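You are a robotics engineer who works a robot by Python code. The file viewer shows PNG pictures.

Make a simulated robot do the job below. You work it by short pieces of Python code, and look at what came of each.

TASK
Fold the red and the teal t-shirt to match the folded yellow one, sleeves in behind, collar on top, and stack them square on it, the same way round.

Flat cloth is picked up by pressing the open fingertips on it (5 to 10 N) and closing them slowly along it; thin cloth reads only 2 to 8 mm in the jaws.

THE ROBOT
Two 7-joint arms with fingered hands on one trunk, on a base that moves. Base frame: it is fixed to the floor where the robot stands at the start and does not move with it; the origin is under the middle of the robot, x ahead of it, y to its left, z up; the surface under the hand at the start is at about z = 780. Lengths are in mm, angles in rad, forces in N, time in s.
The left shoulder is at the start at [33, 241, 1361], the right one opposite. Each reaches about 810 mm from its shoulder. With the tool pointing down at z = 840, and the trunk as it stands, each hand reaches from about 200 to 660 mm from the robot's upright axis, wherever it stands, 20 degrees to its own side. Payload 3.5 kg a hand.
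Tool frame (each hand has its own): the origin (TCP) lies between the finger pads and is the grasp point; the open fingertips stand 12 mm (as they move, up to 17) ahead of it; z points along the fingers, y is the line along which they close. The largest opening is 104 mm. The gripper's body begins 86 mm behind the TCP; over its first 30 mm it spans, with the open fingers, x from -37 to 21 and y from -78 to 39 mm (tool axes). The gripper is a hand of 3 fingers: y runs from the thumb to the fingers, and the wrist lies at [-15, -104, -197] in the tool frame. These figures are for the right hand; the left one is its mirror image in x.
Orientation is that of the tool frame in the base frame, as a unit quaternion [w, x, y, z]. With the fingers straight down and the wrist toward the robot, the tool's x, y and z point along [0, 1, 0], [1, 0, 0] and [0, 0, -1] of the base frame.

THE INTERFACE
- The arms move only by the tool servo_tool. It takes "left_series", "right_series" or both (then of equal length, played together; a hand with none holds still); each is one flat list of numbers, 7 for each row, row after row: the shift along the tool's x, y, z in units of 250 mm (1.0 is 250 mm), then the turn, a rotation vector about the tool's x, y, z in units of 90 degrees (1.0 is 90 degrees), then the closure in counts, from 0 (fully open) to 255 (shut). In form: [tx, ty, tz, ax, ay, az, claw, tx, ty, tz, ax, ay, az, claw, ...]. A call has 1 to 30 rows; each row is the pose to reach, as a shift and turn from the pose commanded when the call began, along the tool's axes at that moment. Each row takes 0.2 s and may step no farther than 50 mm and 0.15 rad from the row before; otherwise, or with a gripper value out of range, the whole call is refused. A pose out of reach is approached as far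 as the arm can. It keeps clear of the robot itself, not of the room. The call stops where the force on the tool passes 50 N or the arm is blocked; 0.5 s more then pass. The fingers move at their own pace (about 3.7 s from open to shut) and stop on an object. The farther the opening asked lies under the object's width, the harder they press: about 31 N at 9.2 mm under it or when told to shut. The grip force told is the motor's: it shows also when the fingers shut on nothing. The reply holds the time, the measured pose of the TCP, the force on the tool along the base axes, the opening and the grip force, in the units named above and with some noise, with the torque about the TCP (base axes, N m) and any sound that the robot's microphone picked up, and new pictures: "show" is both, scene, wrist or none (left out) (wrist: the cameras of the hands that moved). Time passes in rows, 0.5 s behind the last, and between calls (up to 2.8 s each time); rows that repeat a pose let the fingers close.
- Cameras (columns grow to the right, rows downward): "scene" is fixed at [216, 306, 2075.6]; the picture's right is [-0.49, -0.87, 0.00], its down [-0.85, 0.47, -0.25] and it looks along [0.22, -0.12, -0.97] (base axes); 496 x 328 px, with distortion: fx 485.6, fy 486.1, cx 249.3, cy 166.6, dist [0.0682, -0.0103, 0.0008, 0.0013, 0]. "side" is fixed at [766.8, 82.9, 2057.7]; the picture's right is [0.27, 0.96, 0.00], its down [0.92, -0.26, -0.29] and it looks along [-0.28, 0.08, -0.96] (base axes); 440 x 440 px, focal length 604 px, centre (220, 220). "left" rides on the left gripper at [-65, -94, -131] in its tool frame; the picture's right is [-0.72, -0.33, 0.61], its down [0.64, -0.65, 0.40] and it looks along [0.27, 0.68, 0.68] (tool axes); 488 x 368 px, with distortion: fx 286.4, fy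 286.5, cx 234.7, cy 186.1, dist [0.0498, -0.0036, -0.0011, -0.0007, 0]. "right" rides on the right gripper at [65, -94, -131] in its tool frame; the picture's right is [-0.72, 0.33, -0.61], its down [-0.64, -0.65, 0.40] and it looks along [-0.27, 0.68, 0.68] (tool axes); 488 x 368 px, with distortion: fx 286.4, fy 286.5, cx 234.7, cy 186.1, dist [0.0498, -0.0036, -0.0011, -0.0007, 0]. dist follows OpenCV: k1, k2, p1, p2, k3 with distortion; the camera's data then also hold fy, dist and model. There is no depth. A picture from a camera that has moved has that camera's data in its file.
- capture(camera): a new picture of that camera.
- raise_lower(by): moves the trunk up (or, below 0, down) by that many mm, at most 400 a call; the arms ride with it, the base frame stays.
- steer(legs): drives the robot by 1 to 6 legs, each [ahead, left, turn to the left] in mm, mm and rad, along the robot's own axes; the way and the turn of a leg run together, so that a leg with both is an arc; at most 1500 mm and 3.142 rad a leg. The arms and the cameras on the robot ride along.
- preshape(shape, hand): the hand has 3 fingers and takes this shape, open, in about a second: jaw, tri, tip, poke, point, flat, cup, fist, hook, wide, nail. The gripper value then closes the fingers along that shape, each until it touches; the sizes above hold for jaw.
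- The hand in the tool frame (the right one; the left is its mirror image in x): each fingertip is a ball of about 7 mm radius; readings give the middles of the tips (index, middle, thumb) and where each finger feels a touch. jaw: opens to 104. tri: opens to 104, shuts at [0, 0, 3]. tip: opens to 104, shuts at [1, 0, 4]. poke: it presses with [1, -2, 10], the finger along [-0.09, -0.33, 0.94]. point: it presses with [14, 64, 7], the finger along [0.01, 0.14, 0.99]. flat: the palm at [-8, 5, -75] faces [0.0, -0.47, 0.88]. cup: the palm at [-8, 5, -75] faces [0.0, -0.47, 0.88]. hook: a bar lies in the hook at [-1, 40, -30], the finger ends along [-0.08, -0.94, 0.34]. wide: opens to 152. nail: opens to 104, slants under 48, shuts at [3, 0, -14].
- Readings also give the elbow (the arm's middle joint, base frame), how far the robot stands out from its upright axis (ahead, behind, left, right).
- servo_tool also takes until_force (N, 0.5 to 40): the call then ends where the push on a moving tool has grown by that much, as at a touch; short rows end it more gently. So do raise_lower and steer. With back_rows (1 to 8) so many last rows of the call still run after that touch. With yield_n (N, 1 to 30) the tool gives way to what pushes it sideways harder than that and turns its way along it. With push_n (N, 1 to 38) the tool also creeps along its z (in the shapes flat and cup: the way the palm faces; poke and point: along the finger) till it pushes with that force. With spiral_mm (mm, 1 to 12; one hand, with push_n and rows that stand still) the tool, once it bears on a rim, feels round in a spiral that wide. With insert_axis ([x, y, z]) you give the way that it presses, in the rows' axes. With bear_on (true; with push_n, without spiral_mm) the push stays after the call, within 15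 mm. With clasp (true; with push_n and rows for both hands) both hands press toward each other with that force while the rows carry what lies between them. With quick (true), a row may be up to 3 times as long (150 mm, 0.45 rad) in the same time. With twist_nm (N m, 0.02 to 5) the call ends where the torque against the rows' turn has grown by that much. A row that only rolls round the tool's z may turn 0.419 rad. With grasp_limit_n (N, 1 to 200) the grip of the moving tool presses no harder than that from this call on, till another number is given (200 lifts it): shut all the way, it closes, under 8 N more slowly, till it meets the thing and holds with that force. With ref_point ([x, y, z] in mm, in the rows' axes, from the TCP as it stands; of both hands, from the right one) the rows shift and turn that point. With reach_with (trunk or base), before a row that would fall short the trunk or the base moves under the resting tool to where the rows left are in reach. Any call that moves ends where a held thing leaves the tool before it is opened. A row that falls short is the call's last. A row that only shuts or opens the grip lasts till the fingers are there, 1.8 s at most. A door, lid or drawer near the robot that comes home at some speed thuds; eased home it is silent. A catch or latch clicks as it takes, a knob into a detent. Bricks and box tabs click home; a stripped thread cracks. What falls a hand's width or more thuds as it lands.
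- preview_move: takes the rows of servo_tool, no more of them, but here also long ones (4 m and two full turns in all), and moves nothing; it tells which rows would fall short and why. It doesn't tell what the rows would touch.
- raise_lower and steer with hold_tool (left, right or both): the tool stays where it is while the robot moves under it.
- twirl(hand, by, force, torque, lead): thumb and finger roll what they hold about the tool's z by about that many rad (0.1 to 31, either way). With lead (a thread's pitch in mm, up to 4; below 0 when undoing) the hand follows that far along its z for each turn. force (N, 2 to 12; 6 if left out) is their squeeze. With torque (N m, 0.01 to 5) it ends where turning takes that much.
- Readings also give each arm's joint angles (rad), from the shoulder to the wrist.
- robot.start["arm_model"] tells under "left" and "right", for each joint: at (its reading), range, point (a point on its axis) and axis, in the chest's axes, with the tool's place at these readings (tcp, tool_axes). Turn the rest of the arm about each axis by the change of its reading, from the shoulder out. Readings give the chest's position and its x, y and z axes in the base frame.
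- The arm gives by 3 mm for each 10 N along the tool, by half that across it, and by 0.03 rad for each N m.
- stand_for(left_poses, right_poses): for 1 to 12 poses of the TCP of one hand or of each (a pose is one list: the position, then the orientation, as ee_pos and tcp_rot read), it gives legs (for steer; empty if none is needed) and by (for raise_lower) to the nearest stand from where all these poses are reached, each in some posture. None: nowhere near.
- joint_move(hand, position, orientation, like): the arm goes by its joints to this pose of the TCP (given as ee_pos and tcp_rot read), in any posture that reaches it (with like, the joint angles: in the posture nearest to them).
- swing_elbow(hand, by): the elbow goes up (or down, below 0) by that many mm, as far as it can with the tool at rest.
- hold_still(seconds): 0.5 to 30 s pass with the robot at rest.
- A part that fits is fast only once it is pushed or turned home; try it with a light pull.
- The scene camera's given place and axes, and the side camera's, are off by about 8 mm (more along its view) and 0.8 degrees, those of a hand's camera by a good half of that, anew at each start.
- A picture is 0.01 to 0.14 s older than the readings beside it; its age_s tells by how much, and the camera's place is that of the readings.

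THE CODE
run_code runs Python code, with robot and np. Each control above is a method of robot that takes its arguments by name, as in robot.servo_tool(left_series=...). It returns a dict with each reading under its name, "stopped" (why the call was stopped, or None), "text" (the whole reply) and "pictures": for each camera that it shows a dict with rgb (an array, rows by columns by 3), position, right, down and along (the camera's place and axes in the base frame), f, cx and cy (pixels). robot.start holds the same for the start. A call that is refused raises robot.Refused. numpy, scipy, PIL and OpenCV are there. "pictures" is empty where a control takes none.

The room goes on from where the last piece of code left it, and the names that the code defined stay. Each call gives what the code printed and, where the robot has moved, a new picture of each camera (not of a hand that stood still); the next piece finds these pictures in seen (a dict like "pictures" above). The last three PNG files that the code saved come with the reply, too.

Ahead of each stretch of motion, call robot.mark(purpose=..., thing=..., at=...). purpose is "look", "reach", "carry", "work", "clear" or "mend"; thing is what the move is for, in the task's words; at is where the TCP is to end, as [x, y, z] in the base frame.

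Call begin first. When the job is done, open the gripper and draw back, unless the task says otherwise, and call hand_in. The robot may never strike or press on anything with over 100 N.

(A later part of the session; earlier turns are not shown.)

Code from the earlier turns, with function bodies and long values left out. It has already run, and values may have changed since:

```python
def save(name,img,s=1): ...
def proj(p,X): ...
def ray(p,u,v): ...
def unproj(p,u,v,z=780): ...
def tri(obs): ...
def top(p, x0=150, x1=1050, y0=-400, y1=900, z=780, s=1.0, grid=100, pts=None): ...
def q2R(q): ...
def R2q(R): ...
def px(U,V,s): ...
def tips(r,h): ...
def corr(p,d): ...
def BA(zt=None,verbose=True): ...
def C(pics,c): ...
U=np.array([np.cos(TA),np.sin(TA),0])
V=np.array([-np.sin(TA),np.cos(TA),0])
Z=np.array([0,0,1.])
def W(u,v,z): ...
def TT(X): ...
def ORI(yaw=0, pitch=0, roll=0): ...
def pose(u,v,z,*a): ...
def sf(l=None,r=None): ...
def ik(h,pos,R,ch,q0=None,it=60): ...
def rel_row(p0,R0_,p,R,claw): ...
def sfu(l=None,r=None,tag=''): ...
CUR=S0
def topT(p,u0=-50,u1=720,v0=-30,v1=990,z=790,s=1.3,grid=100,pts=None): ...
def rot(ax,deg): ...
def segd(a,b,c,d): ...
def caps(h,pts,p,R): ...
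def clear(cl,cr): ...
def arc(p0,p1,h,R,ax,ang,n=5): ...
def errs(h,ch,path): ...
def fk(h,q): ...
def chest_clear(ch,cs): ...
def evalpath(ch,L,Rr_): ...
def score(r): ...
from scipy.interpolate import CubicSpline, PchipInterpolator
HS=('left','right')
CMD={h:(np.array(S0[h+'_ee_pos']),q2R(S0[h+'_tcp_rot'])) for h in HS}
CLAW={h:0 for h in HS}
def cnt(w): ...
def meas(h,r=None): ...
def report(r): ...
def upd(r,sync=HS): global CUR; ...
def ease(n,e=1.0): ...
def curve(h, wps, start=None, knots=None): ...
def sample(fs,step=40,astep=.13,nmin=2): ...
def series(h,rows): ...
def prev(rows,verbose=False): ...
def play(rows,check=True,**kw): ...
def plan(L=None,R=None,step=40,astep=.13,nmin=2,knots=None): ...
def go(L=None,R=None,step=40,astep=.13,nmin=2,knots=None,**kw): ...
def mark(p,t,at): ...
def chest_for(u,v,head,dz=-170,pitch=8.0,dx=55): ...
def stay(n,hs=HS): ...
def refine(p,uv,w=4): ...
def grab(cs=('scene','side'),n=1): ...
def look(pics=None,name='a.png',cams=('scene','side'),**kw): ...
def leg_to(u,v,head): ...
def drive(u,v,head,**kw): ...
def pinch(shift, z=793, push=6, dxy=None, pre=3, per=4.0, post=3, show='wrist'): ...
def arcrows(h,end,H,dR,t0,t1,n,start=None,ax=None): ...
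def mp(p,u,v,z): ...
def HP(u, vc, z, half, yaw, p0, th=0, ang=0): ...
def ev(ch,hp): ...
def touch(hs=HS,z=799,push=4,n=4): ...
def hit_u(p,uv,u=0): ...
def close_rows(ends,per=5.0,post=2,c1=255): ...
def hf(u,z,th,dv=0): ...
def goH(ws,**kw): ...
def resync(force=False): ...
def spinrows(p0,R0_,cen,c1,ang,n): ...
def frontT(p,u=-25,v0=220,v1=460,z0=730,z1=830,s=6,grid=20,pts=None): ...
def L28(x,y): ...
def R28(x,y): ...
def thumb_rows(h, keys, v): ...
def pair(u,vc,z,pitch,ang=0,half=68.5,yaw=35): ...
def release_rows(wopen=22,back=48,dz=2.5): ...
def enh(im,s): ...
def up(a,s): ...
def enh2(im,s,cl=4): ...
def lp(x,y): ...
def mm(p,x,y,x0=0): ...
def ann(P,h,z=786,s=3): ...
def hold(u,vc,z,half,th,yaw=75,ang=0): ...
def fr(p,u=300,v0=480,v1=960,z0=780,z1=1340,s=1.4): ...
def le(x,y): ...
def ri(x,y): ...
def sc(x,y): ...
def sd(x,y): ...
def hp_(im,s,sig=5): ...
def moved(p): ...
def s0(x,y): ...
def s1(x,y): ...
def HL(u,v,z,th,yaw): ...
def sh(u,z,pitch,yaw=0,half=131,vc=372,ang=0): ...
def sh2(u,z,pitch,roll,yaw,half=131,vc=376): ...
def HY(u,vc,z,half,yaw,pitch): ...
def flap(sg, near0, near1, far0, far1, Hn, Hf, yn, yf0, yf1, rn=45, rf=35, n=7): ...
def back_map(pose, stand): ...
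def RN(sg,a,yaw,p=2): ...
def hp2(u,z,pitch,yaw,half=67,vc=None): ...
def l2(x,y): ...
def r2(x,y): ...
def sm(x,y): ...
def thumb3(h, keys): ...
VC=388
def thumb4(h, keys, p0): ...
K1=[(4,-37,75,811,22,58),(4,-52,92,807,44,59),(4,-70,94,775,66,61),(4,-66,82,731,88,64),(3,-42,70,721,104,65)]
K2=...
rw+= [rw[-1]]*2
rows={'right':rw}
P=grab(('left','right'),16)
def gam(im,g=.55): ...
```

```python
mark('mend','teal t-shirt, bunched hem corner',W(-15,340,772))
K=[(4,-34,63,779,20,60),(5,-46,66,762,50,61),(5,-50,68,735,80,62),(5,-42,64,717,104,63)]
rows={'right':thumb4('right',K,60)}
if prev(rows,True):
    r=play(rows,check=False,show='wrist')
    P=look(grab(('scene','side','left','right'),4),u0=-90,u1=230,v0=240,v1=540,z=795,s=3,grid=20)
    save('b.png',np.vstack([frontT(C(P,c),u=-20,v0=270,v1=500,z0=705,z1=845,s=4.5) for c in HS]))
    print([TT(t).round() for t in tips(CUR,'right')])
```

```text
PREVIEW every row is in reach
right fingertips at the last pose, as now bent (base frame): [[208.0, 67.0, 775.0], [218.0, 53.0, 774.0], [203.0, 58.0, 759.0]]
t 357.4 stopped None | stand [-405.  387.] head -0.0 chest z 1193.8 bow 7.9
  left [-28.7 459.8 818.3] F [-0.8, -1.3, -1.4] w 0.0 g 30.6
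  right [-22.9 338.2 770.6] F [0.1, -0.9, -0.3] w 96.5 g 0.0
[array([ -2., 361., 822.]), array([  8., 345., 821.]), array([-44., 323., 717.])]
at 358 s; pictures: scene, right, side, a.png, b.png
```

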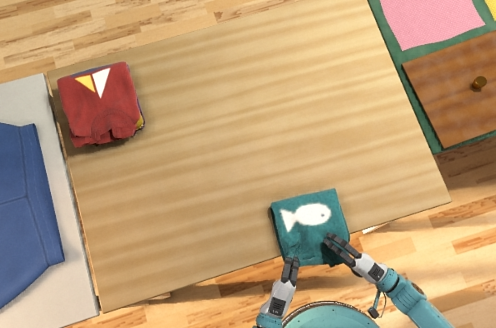

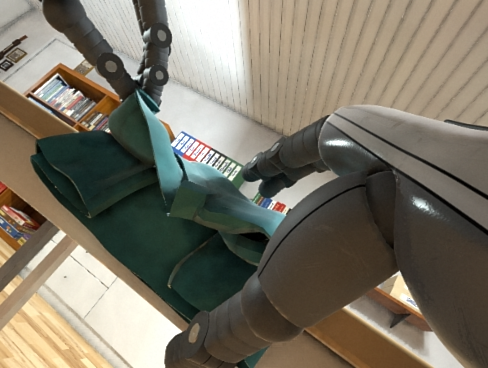

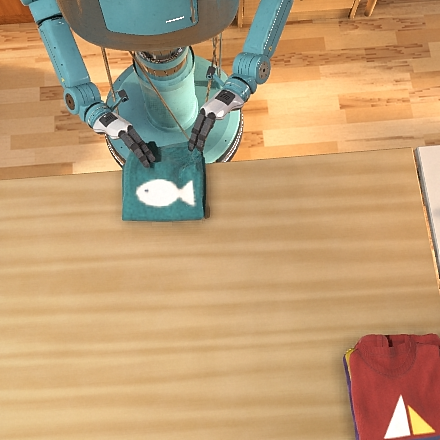

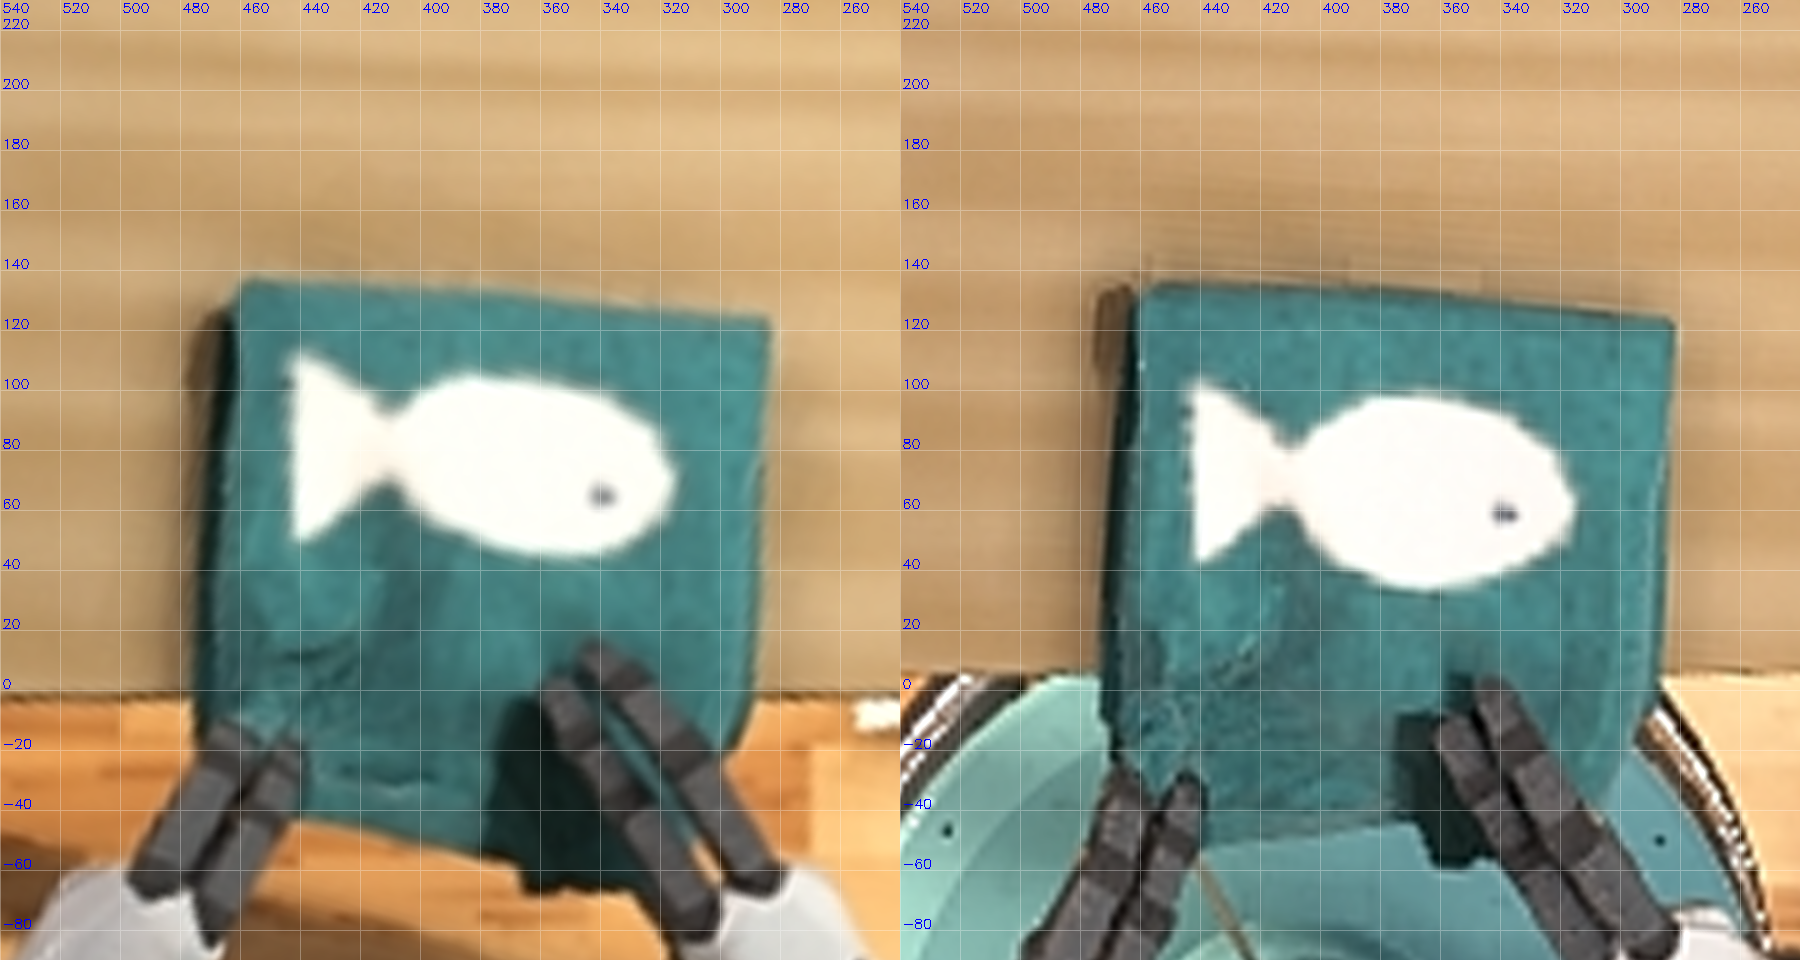

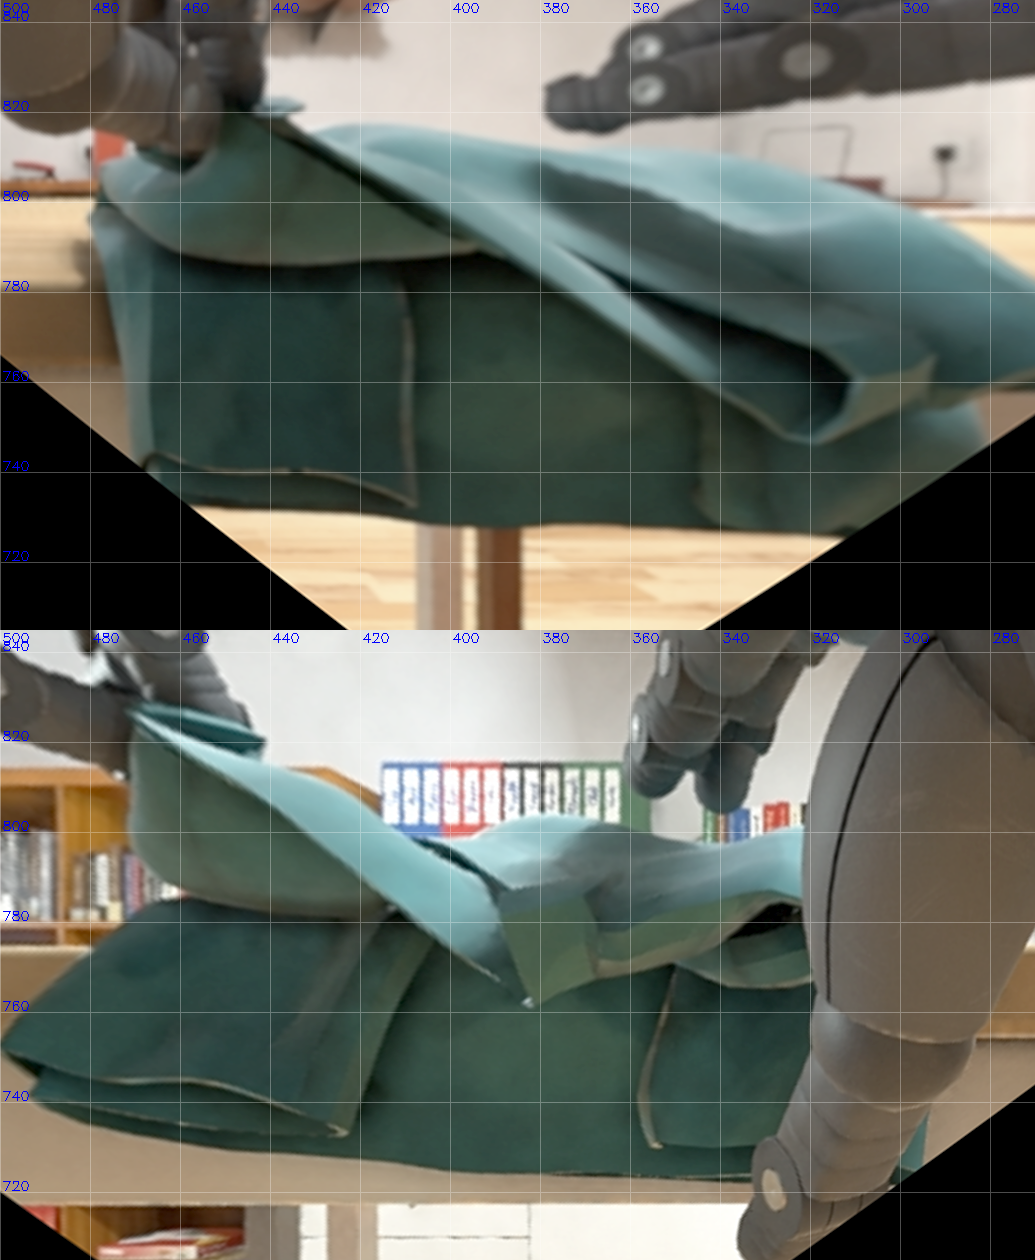

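```python
mark('mend','teal t-shirt, slide it back onto the table',W(32,342,750))
resync(); p=CMD['right'][0]
r=go(R=[(p+U*17+V*4-Z*3,)],step=10)
p=CMD['right'][0]
r=go(R=[(p-Z*24,)],step=4,until_force=3,show='wrist')
print([TT(t).round() for t in tips(CUR,'right')])
P=look(grab(('scene','side','left','right'),4),u0=-90,u1=230,v0=240,v1=540,z=795,s=3,grid=20)
save('b.png',np.vstack([frontT(C(P,c),u=-20,v0=270,v1=500,z0=685,z1=845,s=4.2) for c in HS]))
```

```text
t 358.5 stopped None | stand [-405.  387.] head -0.0 chest z 1193.8 bow 7.9
  left [-28.6 459.8 818.3] F [-0.7, -2.1, -1.6] w 0.0 g 31.2
  right [ -6.4 341.9 768.2] F [0.1, -0.2, -0.3] w 96.5 g 0.1
t 360.6 stopped None | stand [-405.  387.] head -0.0 chest z 1193.8 bow 7.9
  left [-28.7 459.8 818.3] F [-0.9, -2.4, -1.2] w 0.0 g 30.7
  right [ -5.9 341.8 744.8] F [0.8, -0.7, 1.3] w 96.8 g 0.0
[array([ 15., 363., 796.]), array([ 25., 351., 797.]), array([-27., 327., 691.])]
at 361 s; pictures: scene, right, side, a.png, b.png
```

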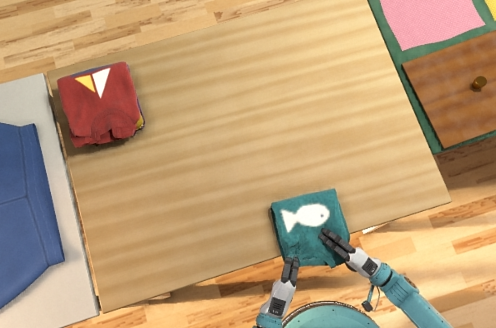

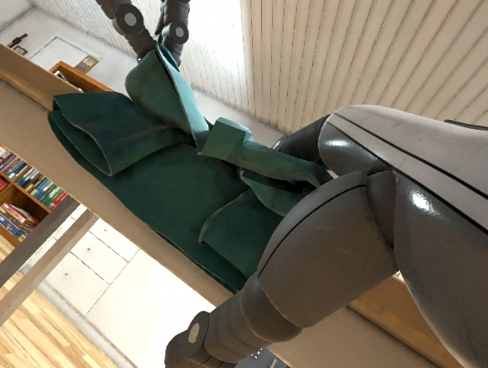

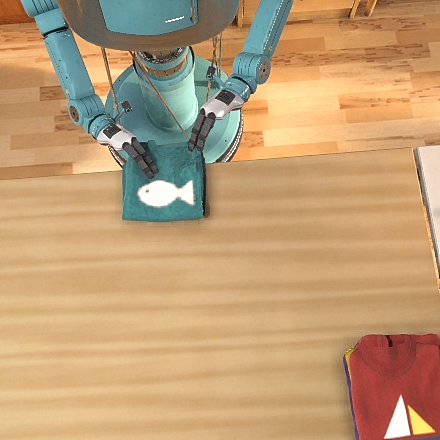

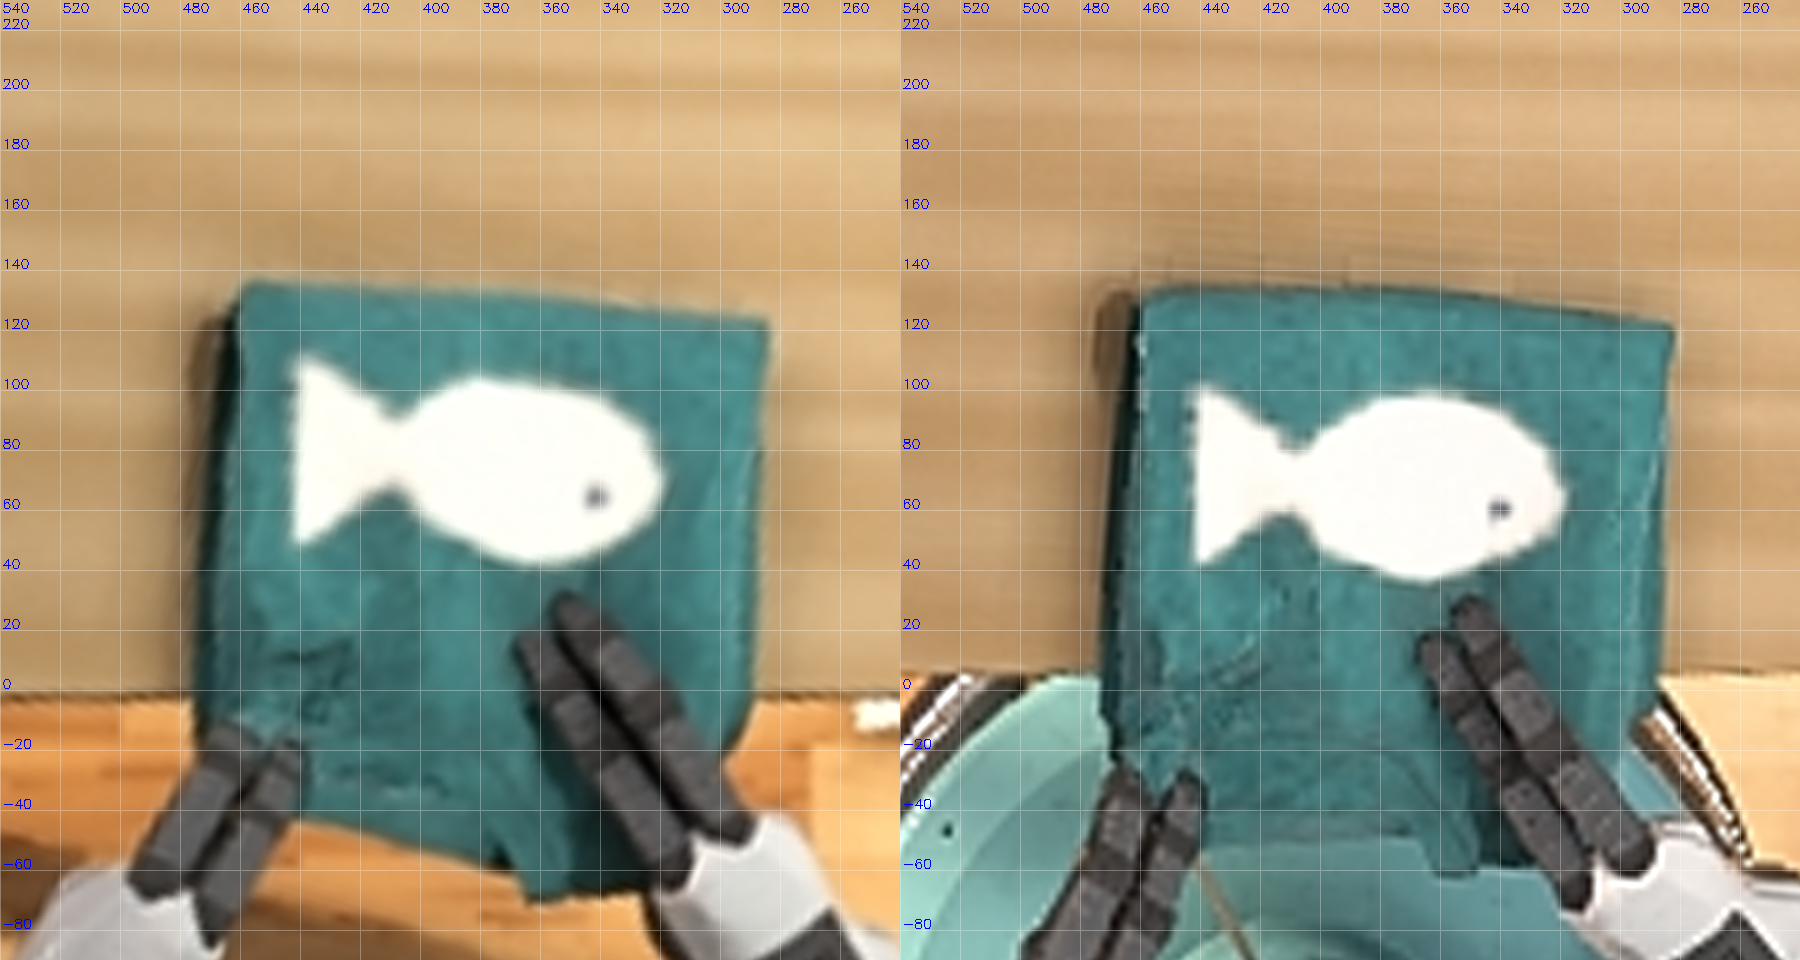

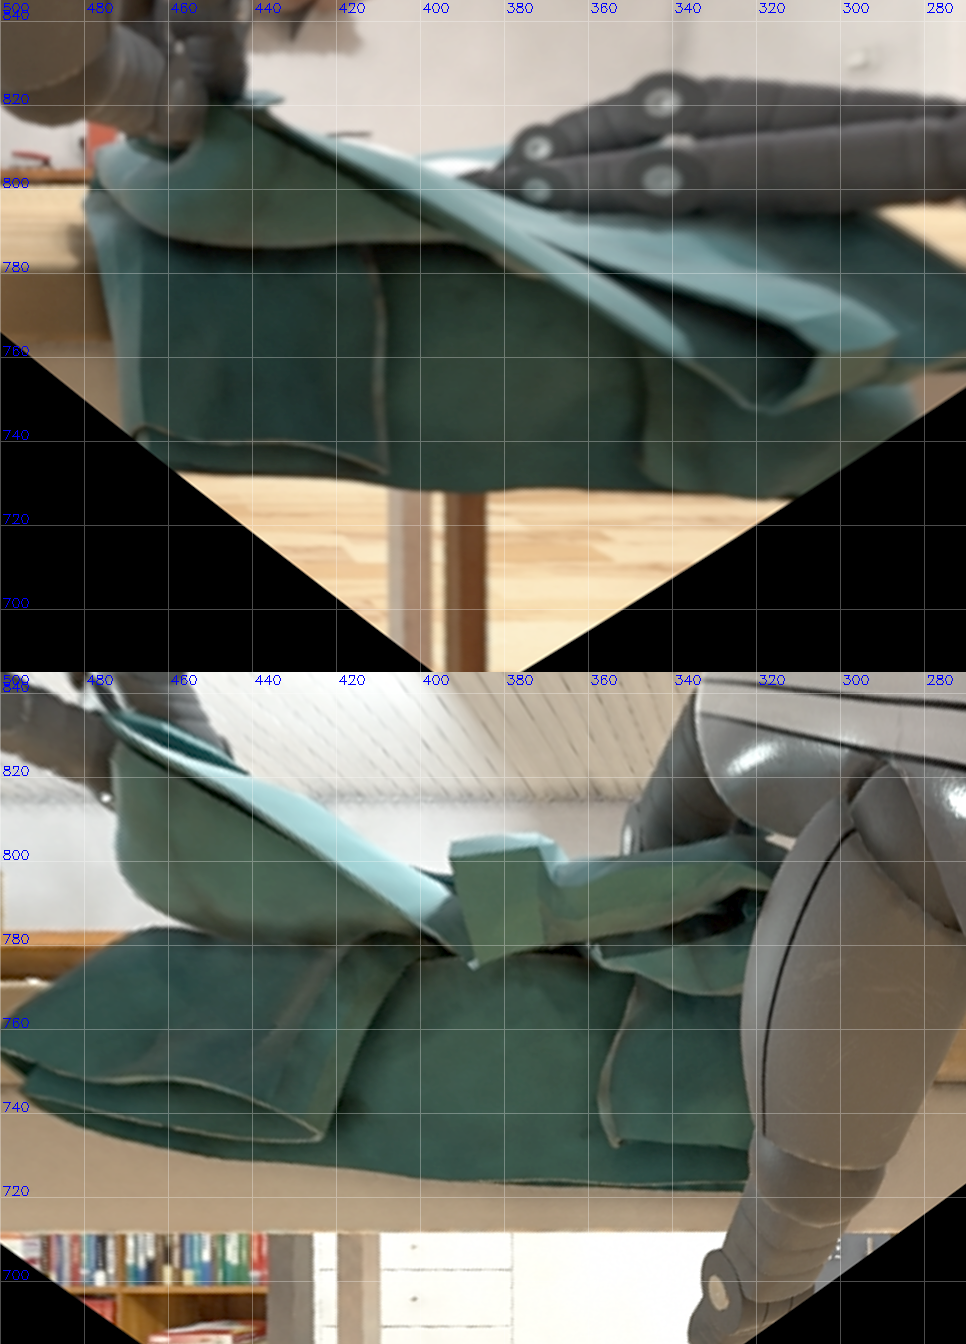

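```python
pr=CMD['right'][0]; pl=CMD['left'][0]
r=go([(pl-Z*1,),(pl+U*27-Z*3,)],[(pr-Z*2.5,),(pr-Z*2.5+U*35,)],step=6,knots=[0,.2,1],until_force=7,show='wrist')
print([TT(t).round() for t in tips(CUR,'right')])
P=look(grab(('scene','side','left','right'),4),u0=-90,u1=230,v0=240,v1=540,z=795,s=3,grid=20)
save('b.png',np.vstack([frontT(C(P,c),u=-20,v0=270,v1=500,z0=705,z1=845,s=4.5) for c in HS]))
```

```text
t 367.2 stopped None | stand [-405.  387.] head -0.0 chest z 1193.8 bow 7.9
  left [ -1.7 459.9 815.5] F [-1.3, -1.2, -1.1] w 0.0 g 30.8
  right [ 28.  342.  745.6] F [-2.5, 0.2, 8.2] w 94.3 g 0.1
[array([ 47., 362., 791.]), array([ 58., 350., 797.]), array([  7., 327., 691.])]
at 368 s; pictures: scene, right, left, side, a.png, b.png
```

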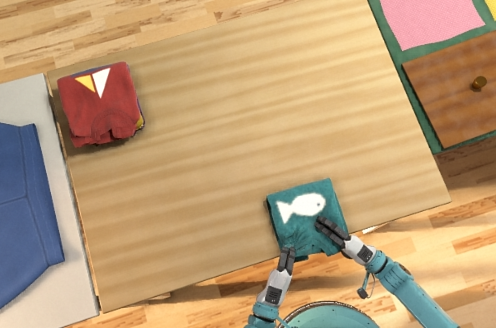

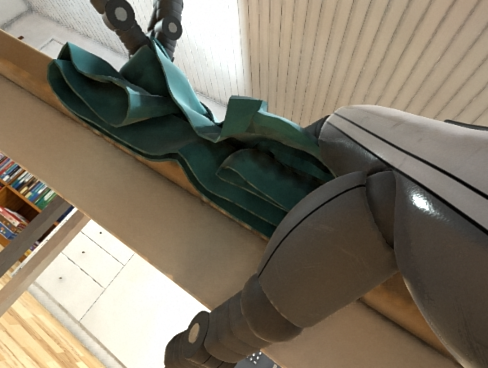

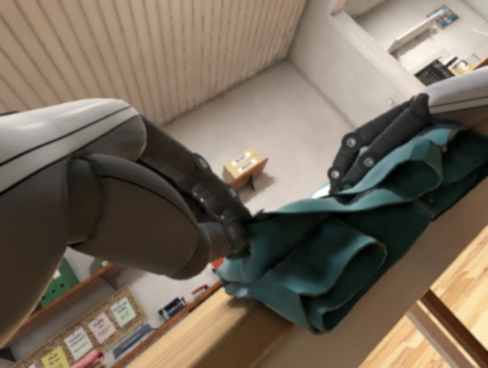

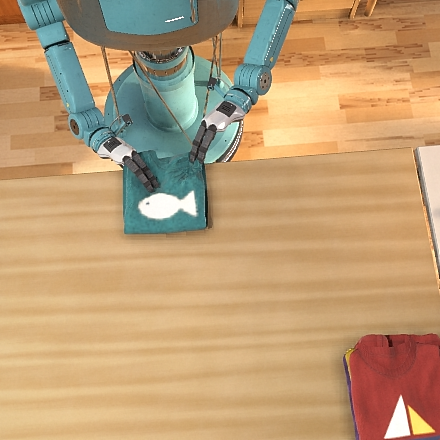

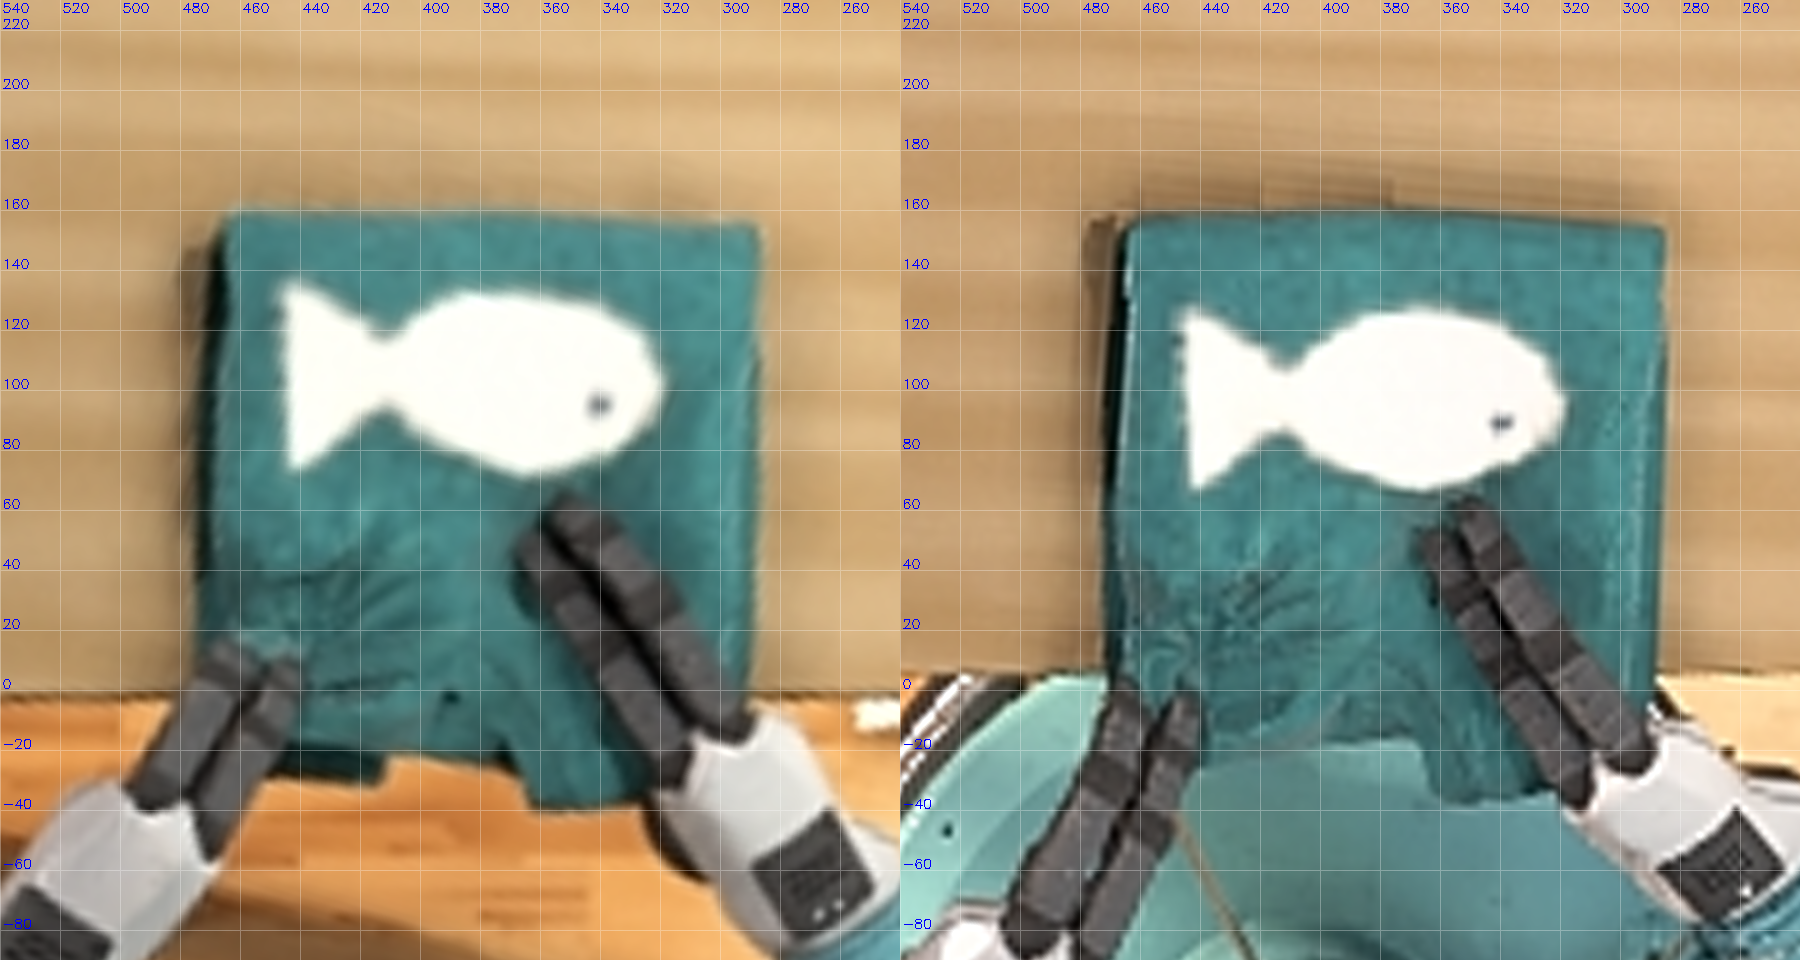

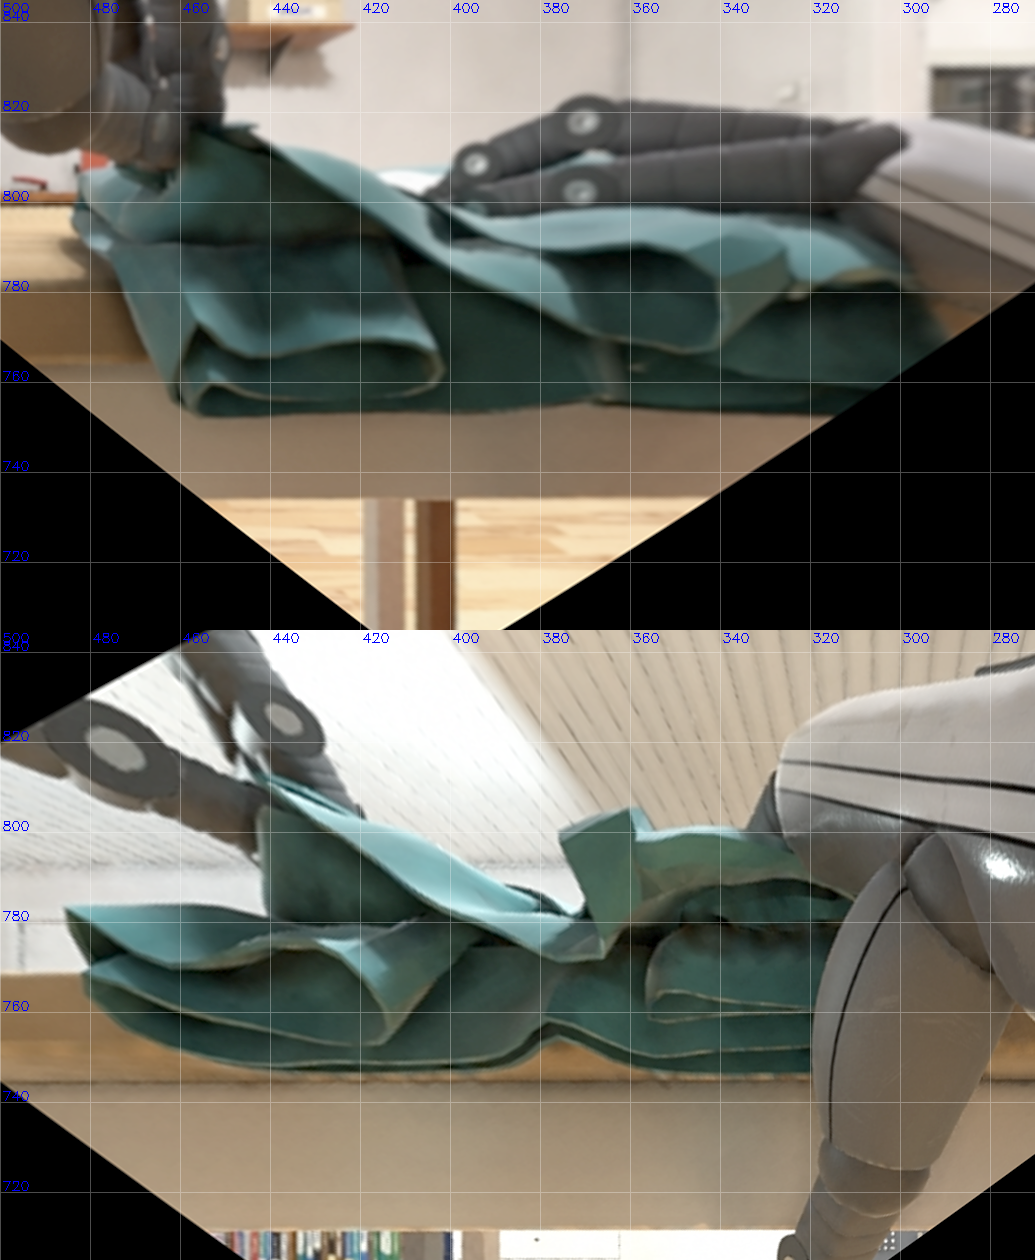

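```python
K=[(4,-10,76,810,22,58),(4,-30,93,807,44,59),(4,-54,95,780,66,61),(4,-52,82,738,88,63),(4,-22,66,725,104,64),(3,6,64,727,104,65)]
Lr=thumb4('left',K,58)
p,R=CMD['right']; Rr=[(p+Z*2.5*min(1,(i+1)/2),R,CLAW['right']) for i in range(len(Lr))]
rows={'left':Lr,'right':Rr}
if prev(rows,True):
    mark('reach','teal t-shirt, all layers at both corners',W(-20,452,790))
    r=play(rows,check=False,show='wrist')
    P=look(grab(('scene','side','left','right'),4),u0=-90,u1=230,v0=240,v1=540,z=795,s=3,grid=20)
    save('b.png',np.vstack([frontT(C(P,c),u=-10,v0=270,v1=500,z0=705,z1=845,s=4.5) for c in HS]))
    for h in HS: print([TT(t).round() for t in tips(CUR,h)])
```

```text
PREVIEW every row is in reach
left fingertips at the last pose, as now bent (base frame): [[272.0, 141.0, 789.0], [280.0, 157.0, 782.0], [271.0, 152.0, 782.0]]
right fingertips at the last pose, as now bent (base frame): [[280.0, 71.0, 789.0], [289.0, 58.0, 795.0], [234.0, 44.0, 691.0]]
t 374.8 stopped None | stand [-405.  387.] head -0.0 chest z 1193.9 bow 7.9
  left [ 24.8 438.9 781.8] F [-0.9, -0.9, -1.5] w 96.1 g 0.1
  right [ 29.  342.5 746.8] F [-1.5, -0.7, 5.7] w 94.0 g 0.0
[array([ 44., 419., 833.]), array([ 54., 432., 833.]), array([  6., 453., 727.])]
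[array([ 46., 362., 790.]), array([ 59., 350., 798.]), array([  8., 328., 693.])]
at 375 s; pictures: scene, left, side, a.png, b.png
```

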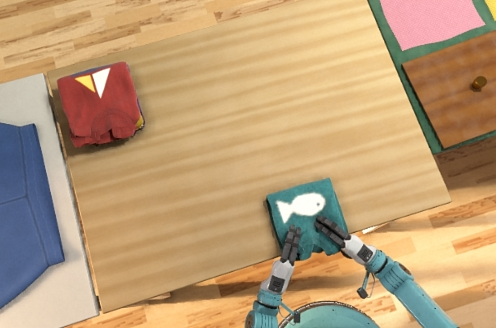

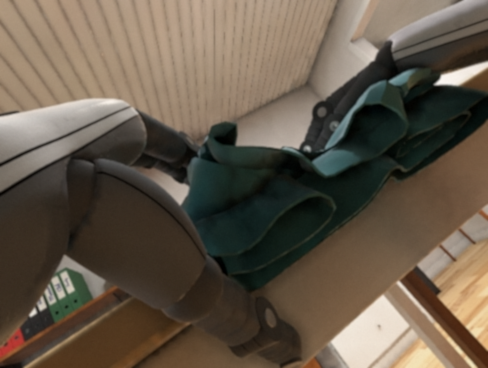

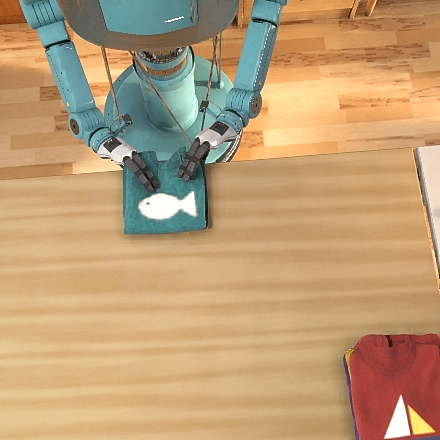

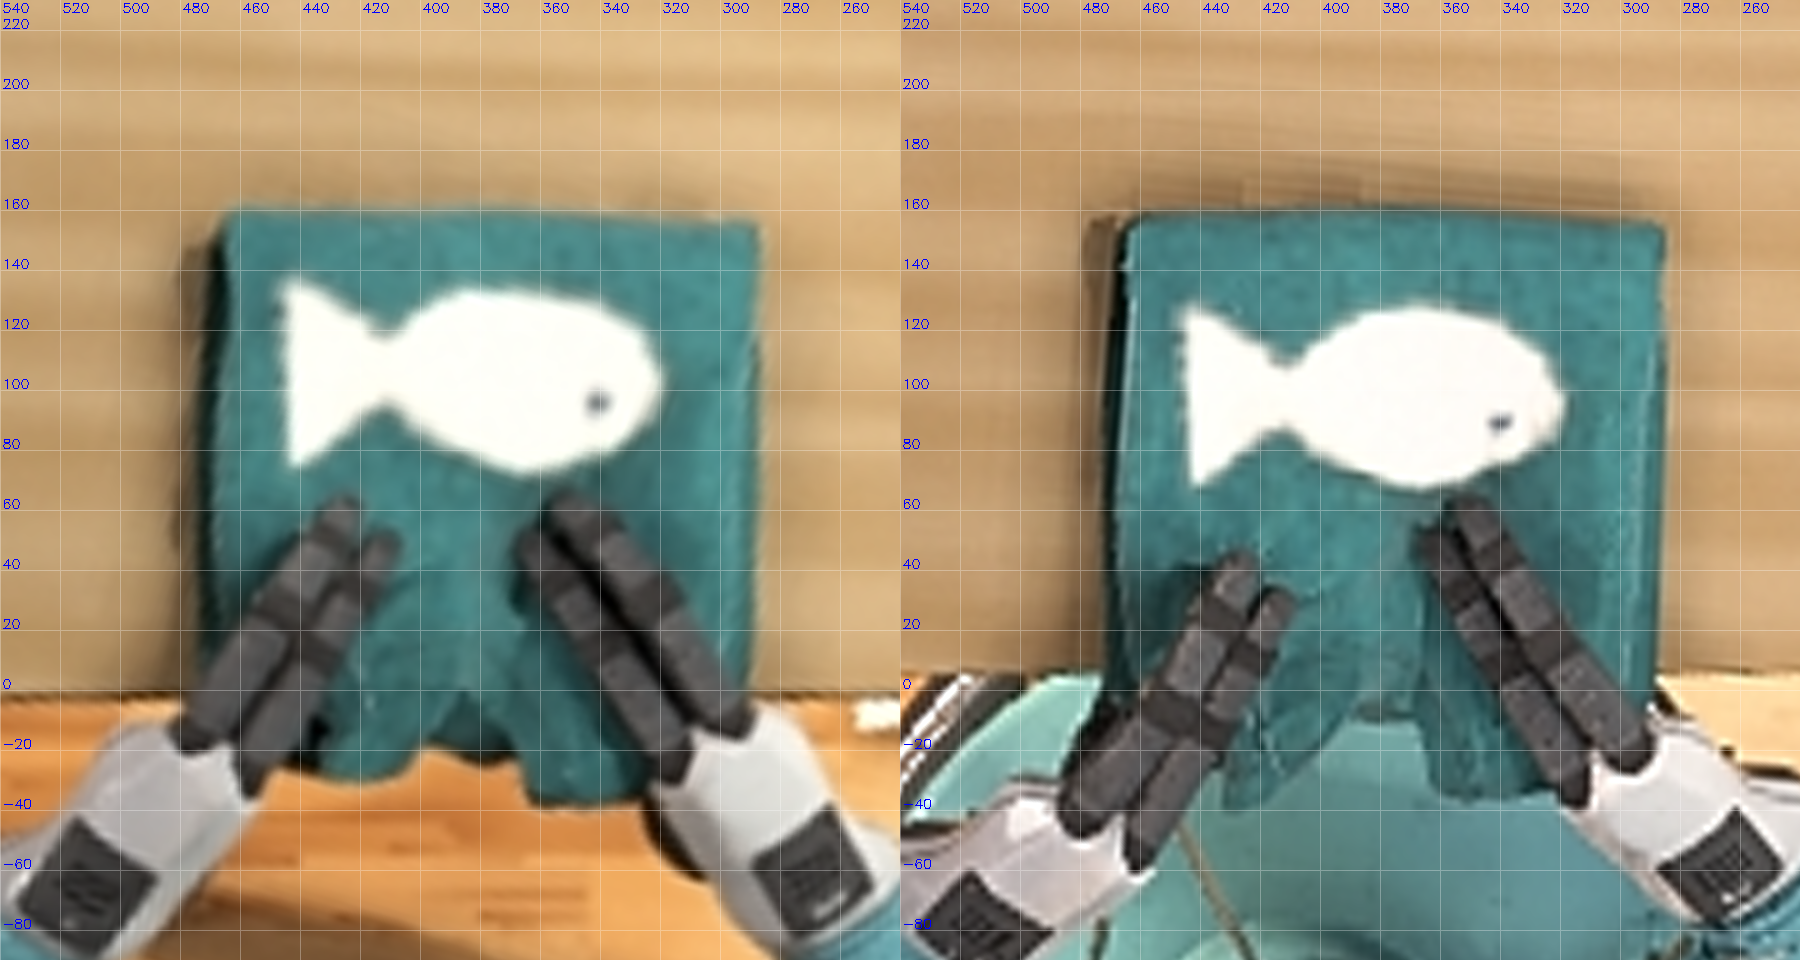

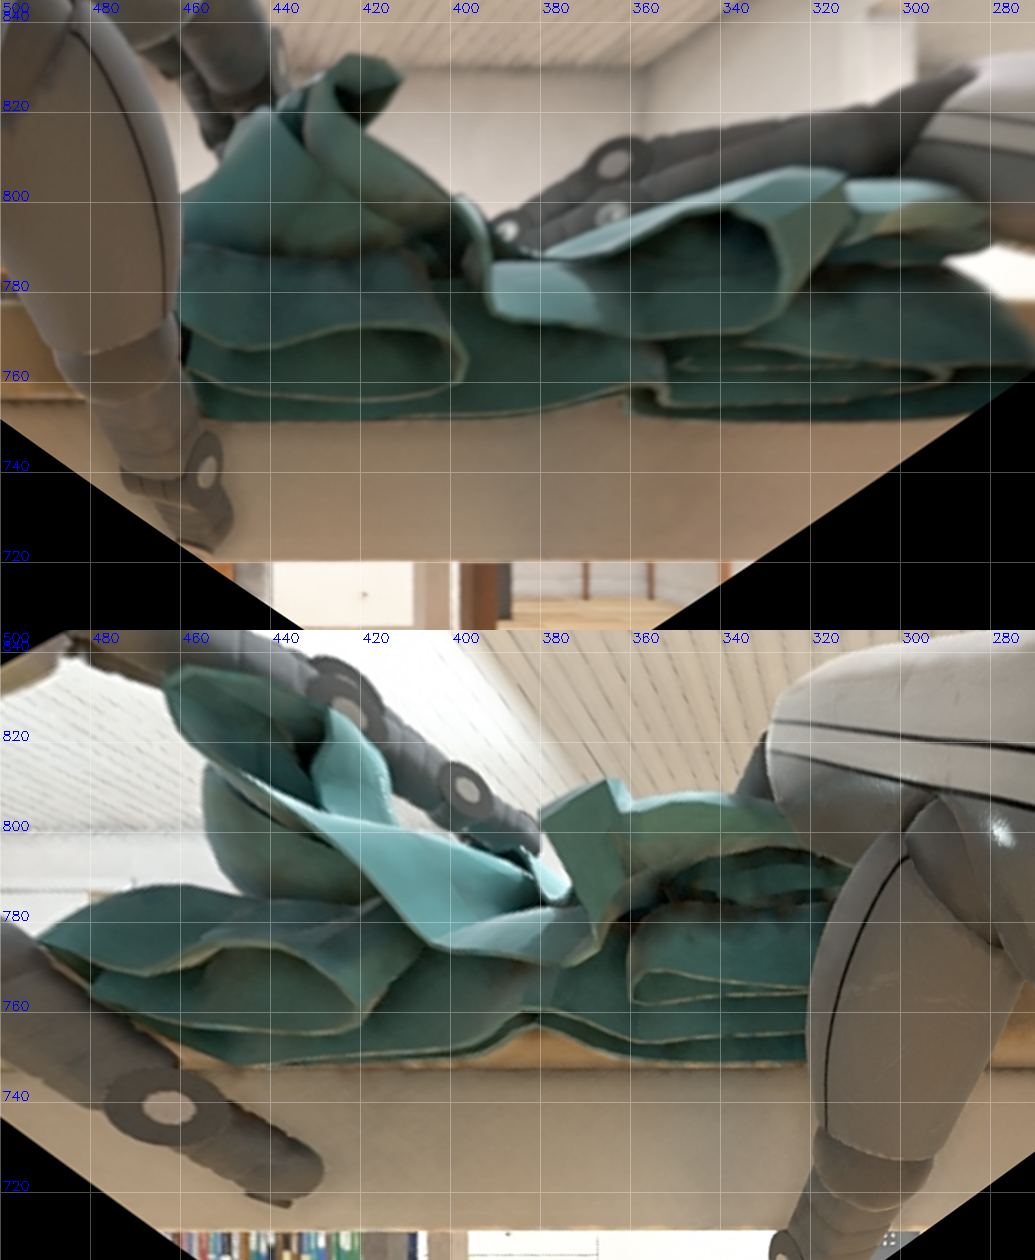

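```python
CMD['right']=(meas('right')[0],CMD['right'][1])
KR=[(3,8,63,724,104,64),(3,6,63,738,90,64),(3,-5,63,746,75,63),(3,-14,63,757,59,62),(5,-19,63,772,31,60),(6,-20,63,784,0,60)]
KL=[(3,6,63,729,104,65),(3,5,62,738,90,64),(3,-5,62,746,75,63),(3,-14,61,757,59,62),(5,-19,61,772,31,60),(6,-20,61,784,0,60)]
rows={'left':thumb4('left',KL,65),'right':thumb4('right',KR,63)}
for h in HS: rows[h]+=[rows[h][-1]]*2
if prev(rows,True):
    r=play(rows,check=False,show='wrist')
    P=look(grab(('scene','side','left','right'),6),u0=-90,u1=230,v0=240,v1=540,z=795,s=3,grid=20)
    save('b.png',np.vstack([frontT(C(P,c),u=-25,v0=270,v1=500,z0=725,z1=845,s=4.5) for c in HS]))
    save('c.png',np.hstack([enh(gam(P[c]['rgb'],.7),2) for c in HS]))
    for h in HS: print([TT(t).round() for t in tips(CUR,h)])
```

```text
PREVIEW every row is in reach
left fingertips at the last pose, as now bent (base frame): [[247.0, 142.0, 840.0], [260.0, 153.0, 841.0], [210.0, 188.0, 739.0]]
right fingertips at the last pose, as now bent (base frame): [[231.0, 65.0, 831.0], [241.0, 50.0, 838.0], [180.0, 35.0, 737.0]]
t 382.6 stopped None | stand [-405.  387.] head -0.0 chest z 1193.9 bow 7.9
  left [-18.6 448.2 793.3] F [-0.1, -3.0, 2.5] w 0.0 g 31.0
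  right [-19.2 325.3 790.3] F [1.1, 1.2, 3.6] w 5.0 g 31.3
   > left_mean force: [0.11, -3.19, 2.24]
   > right_mean force: [1.4, 1.05, 2.96]
[array([-16., 439., 796.]), array([ -9., 448., 797.]), array([-21., 449., 782.])]
[array([-15., 334., 795.]), array([ -5., 319., 798.]), array([-21., 324., 782.])]
at 383 s; pictures: scene, right, left, side, a.png, b.png, c.png
```

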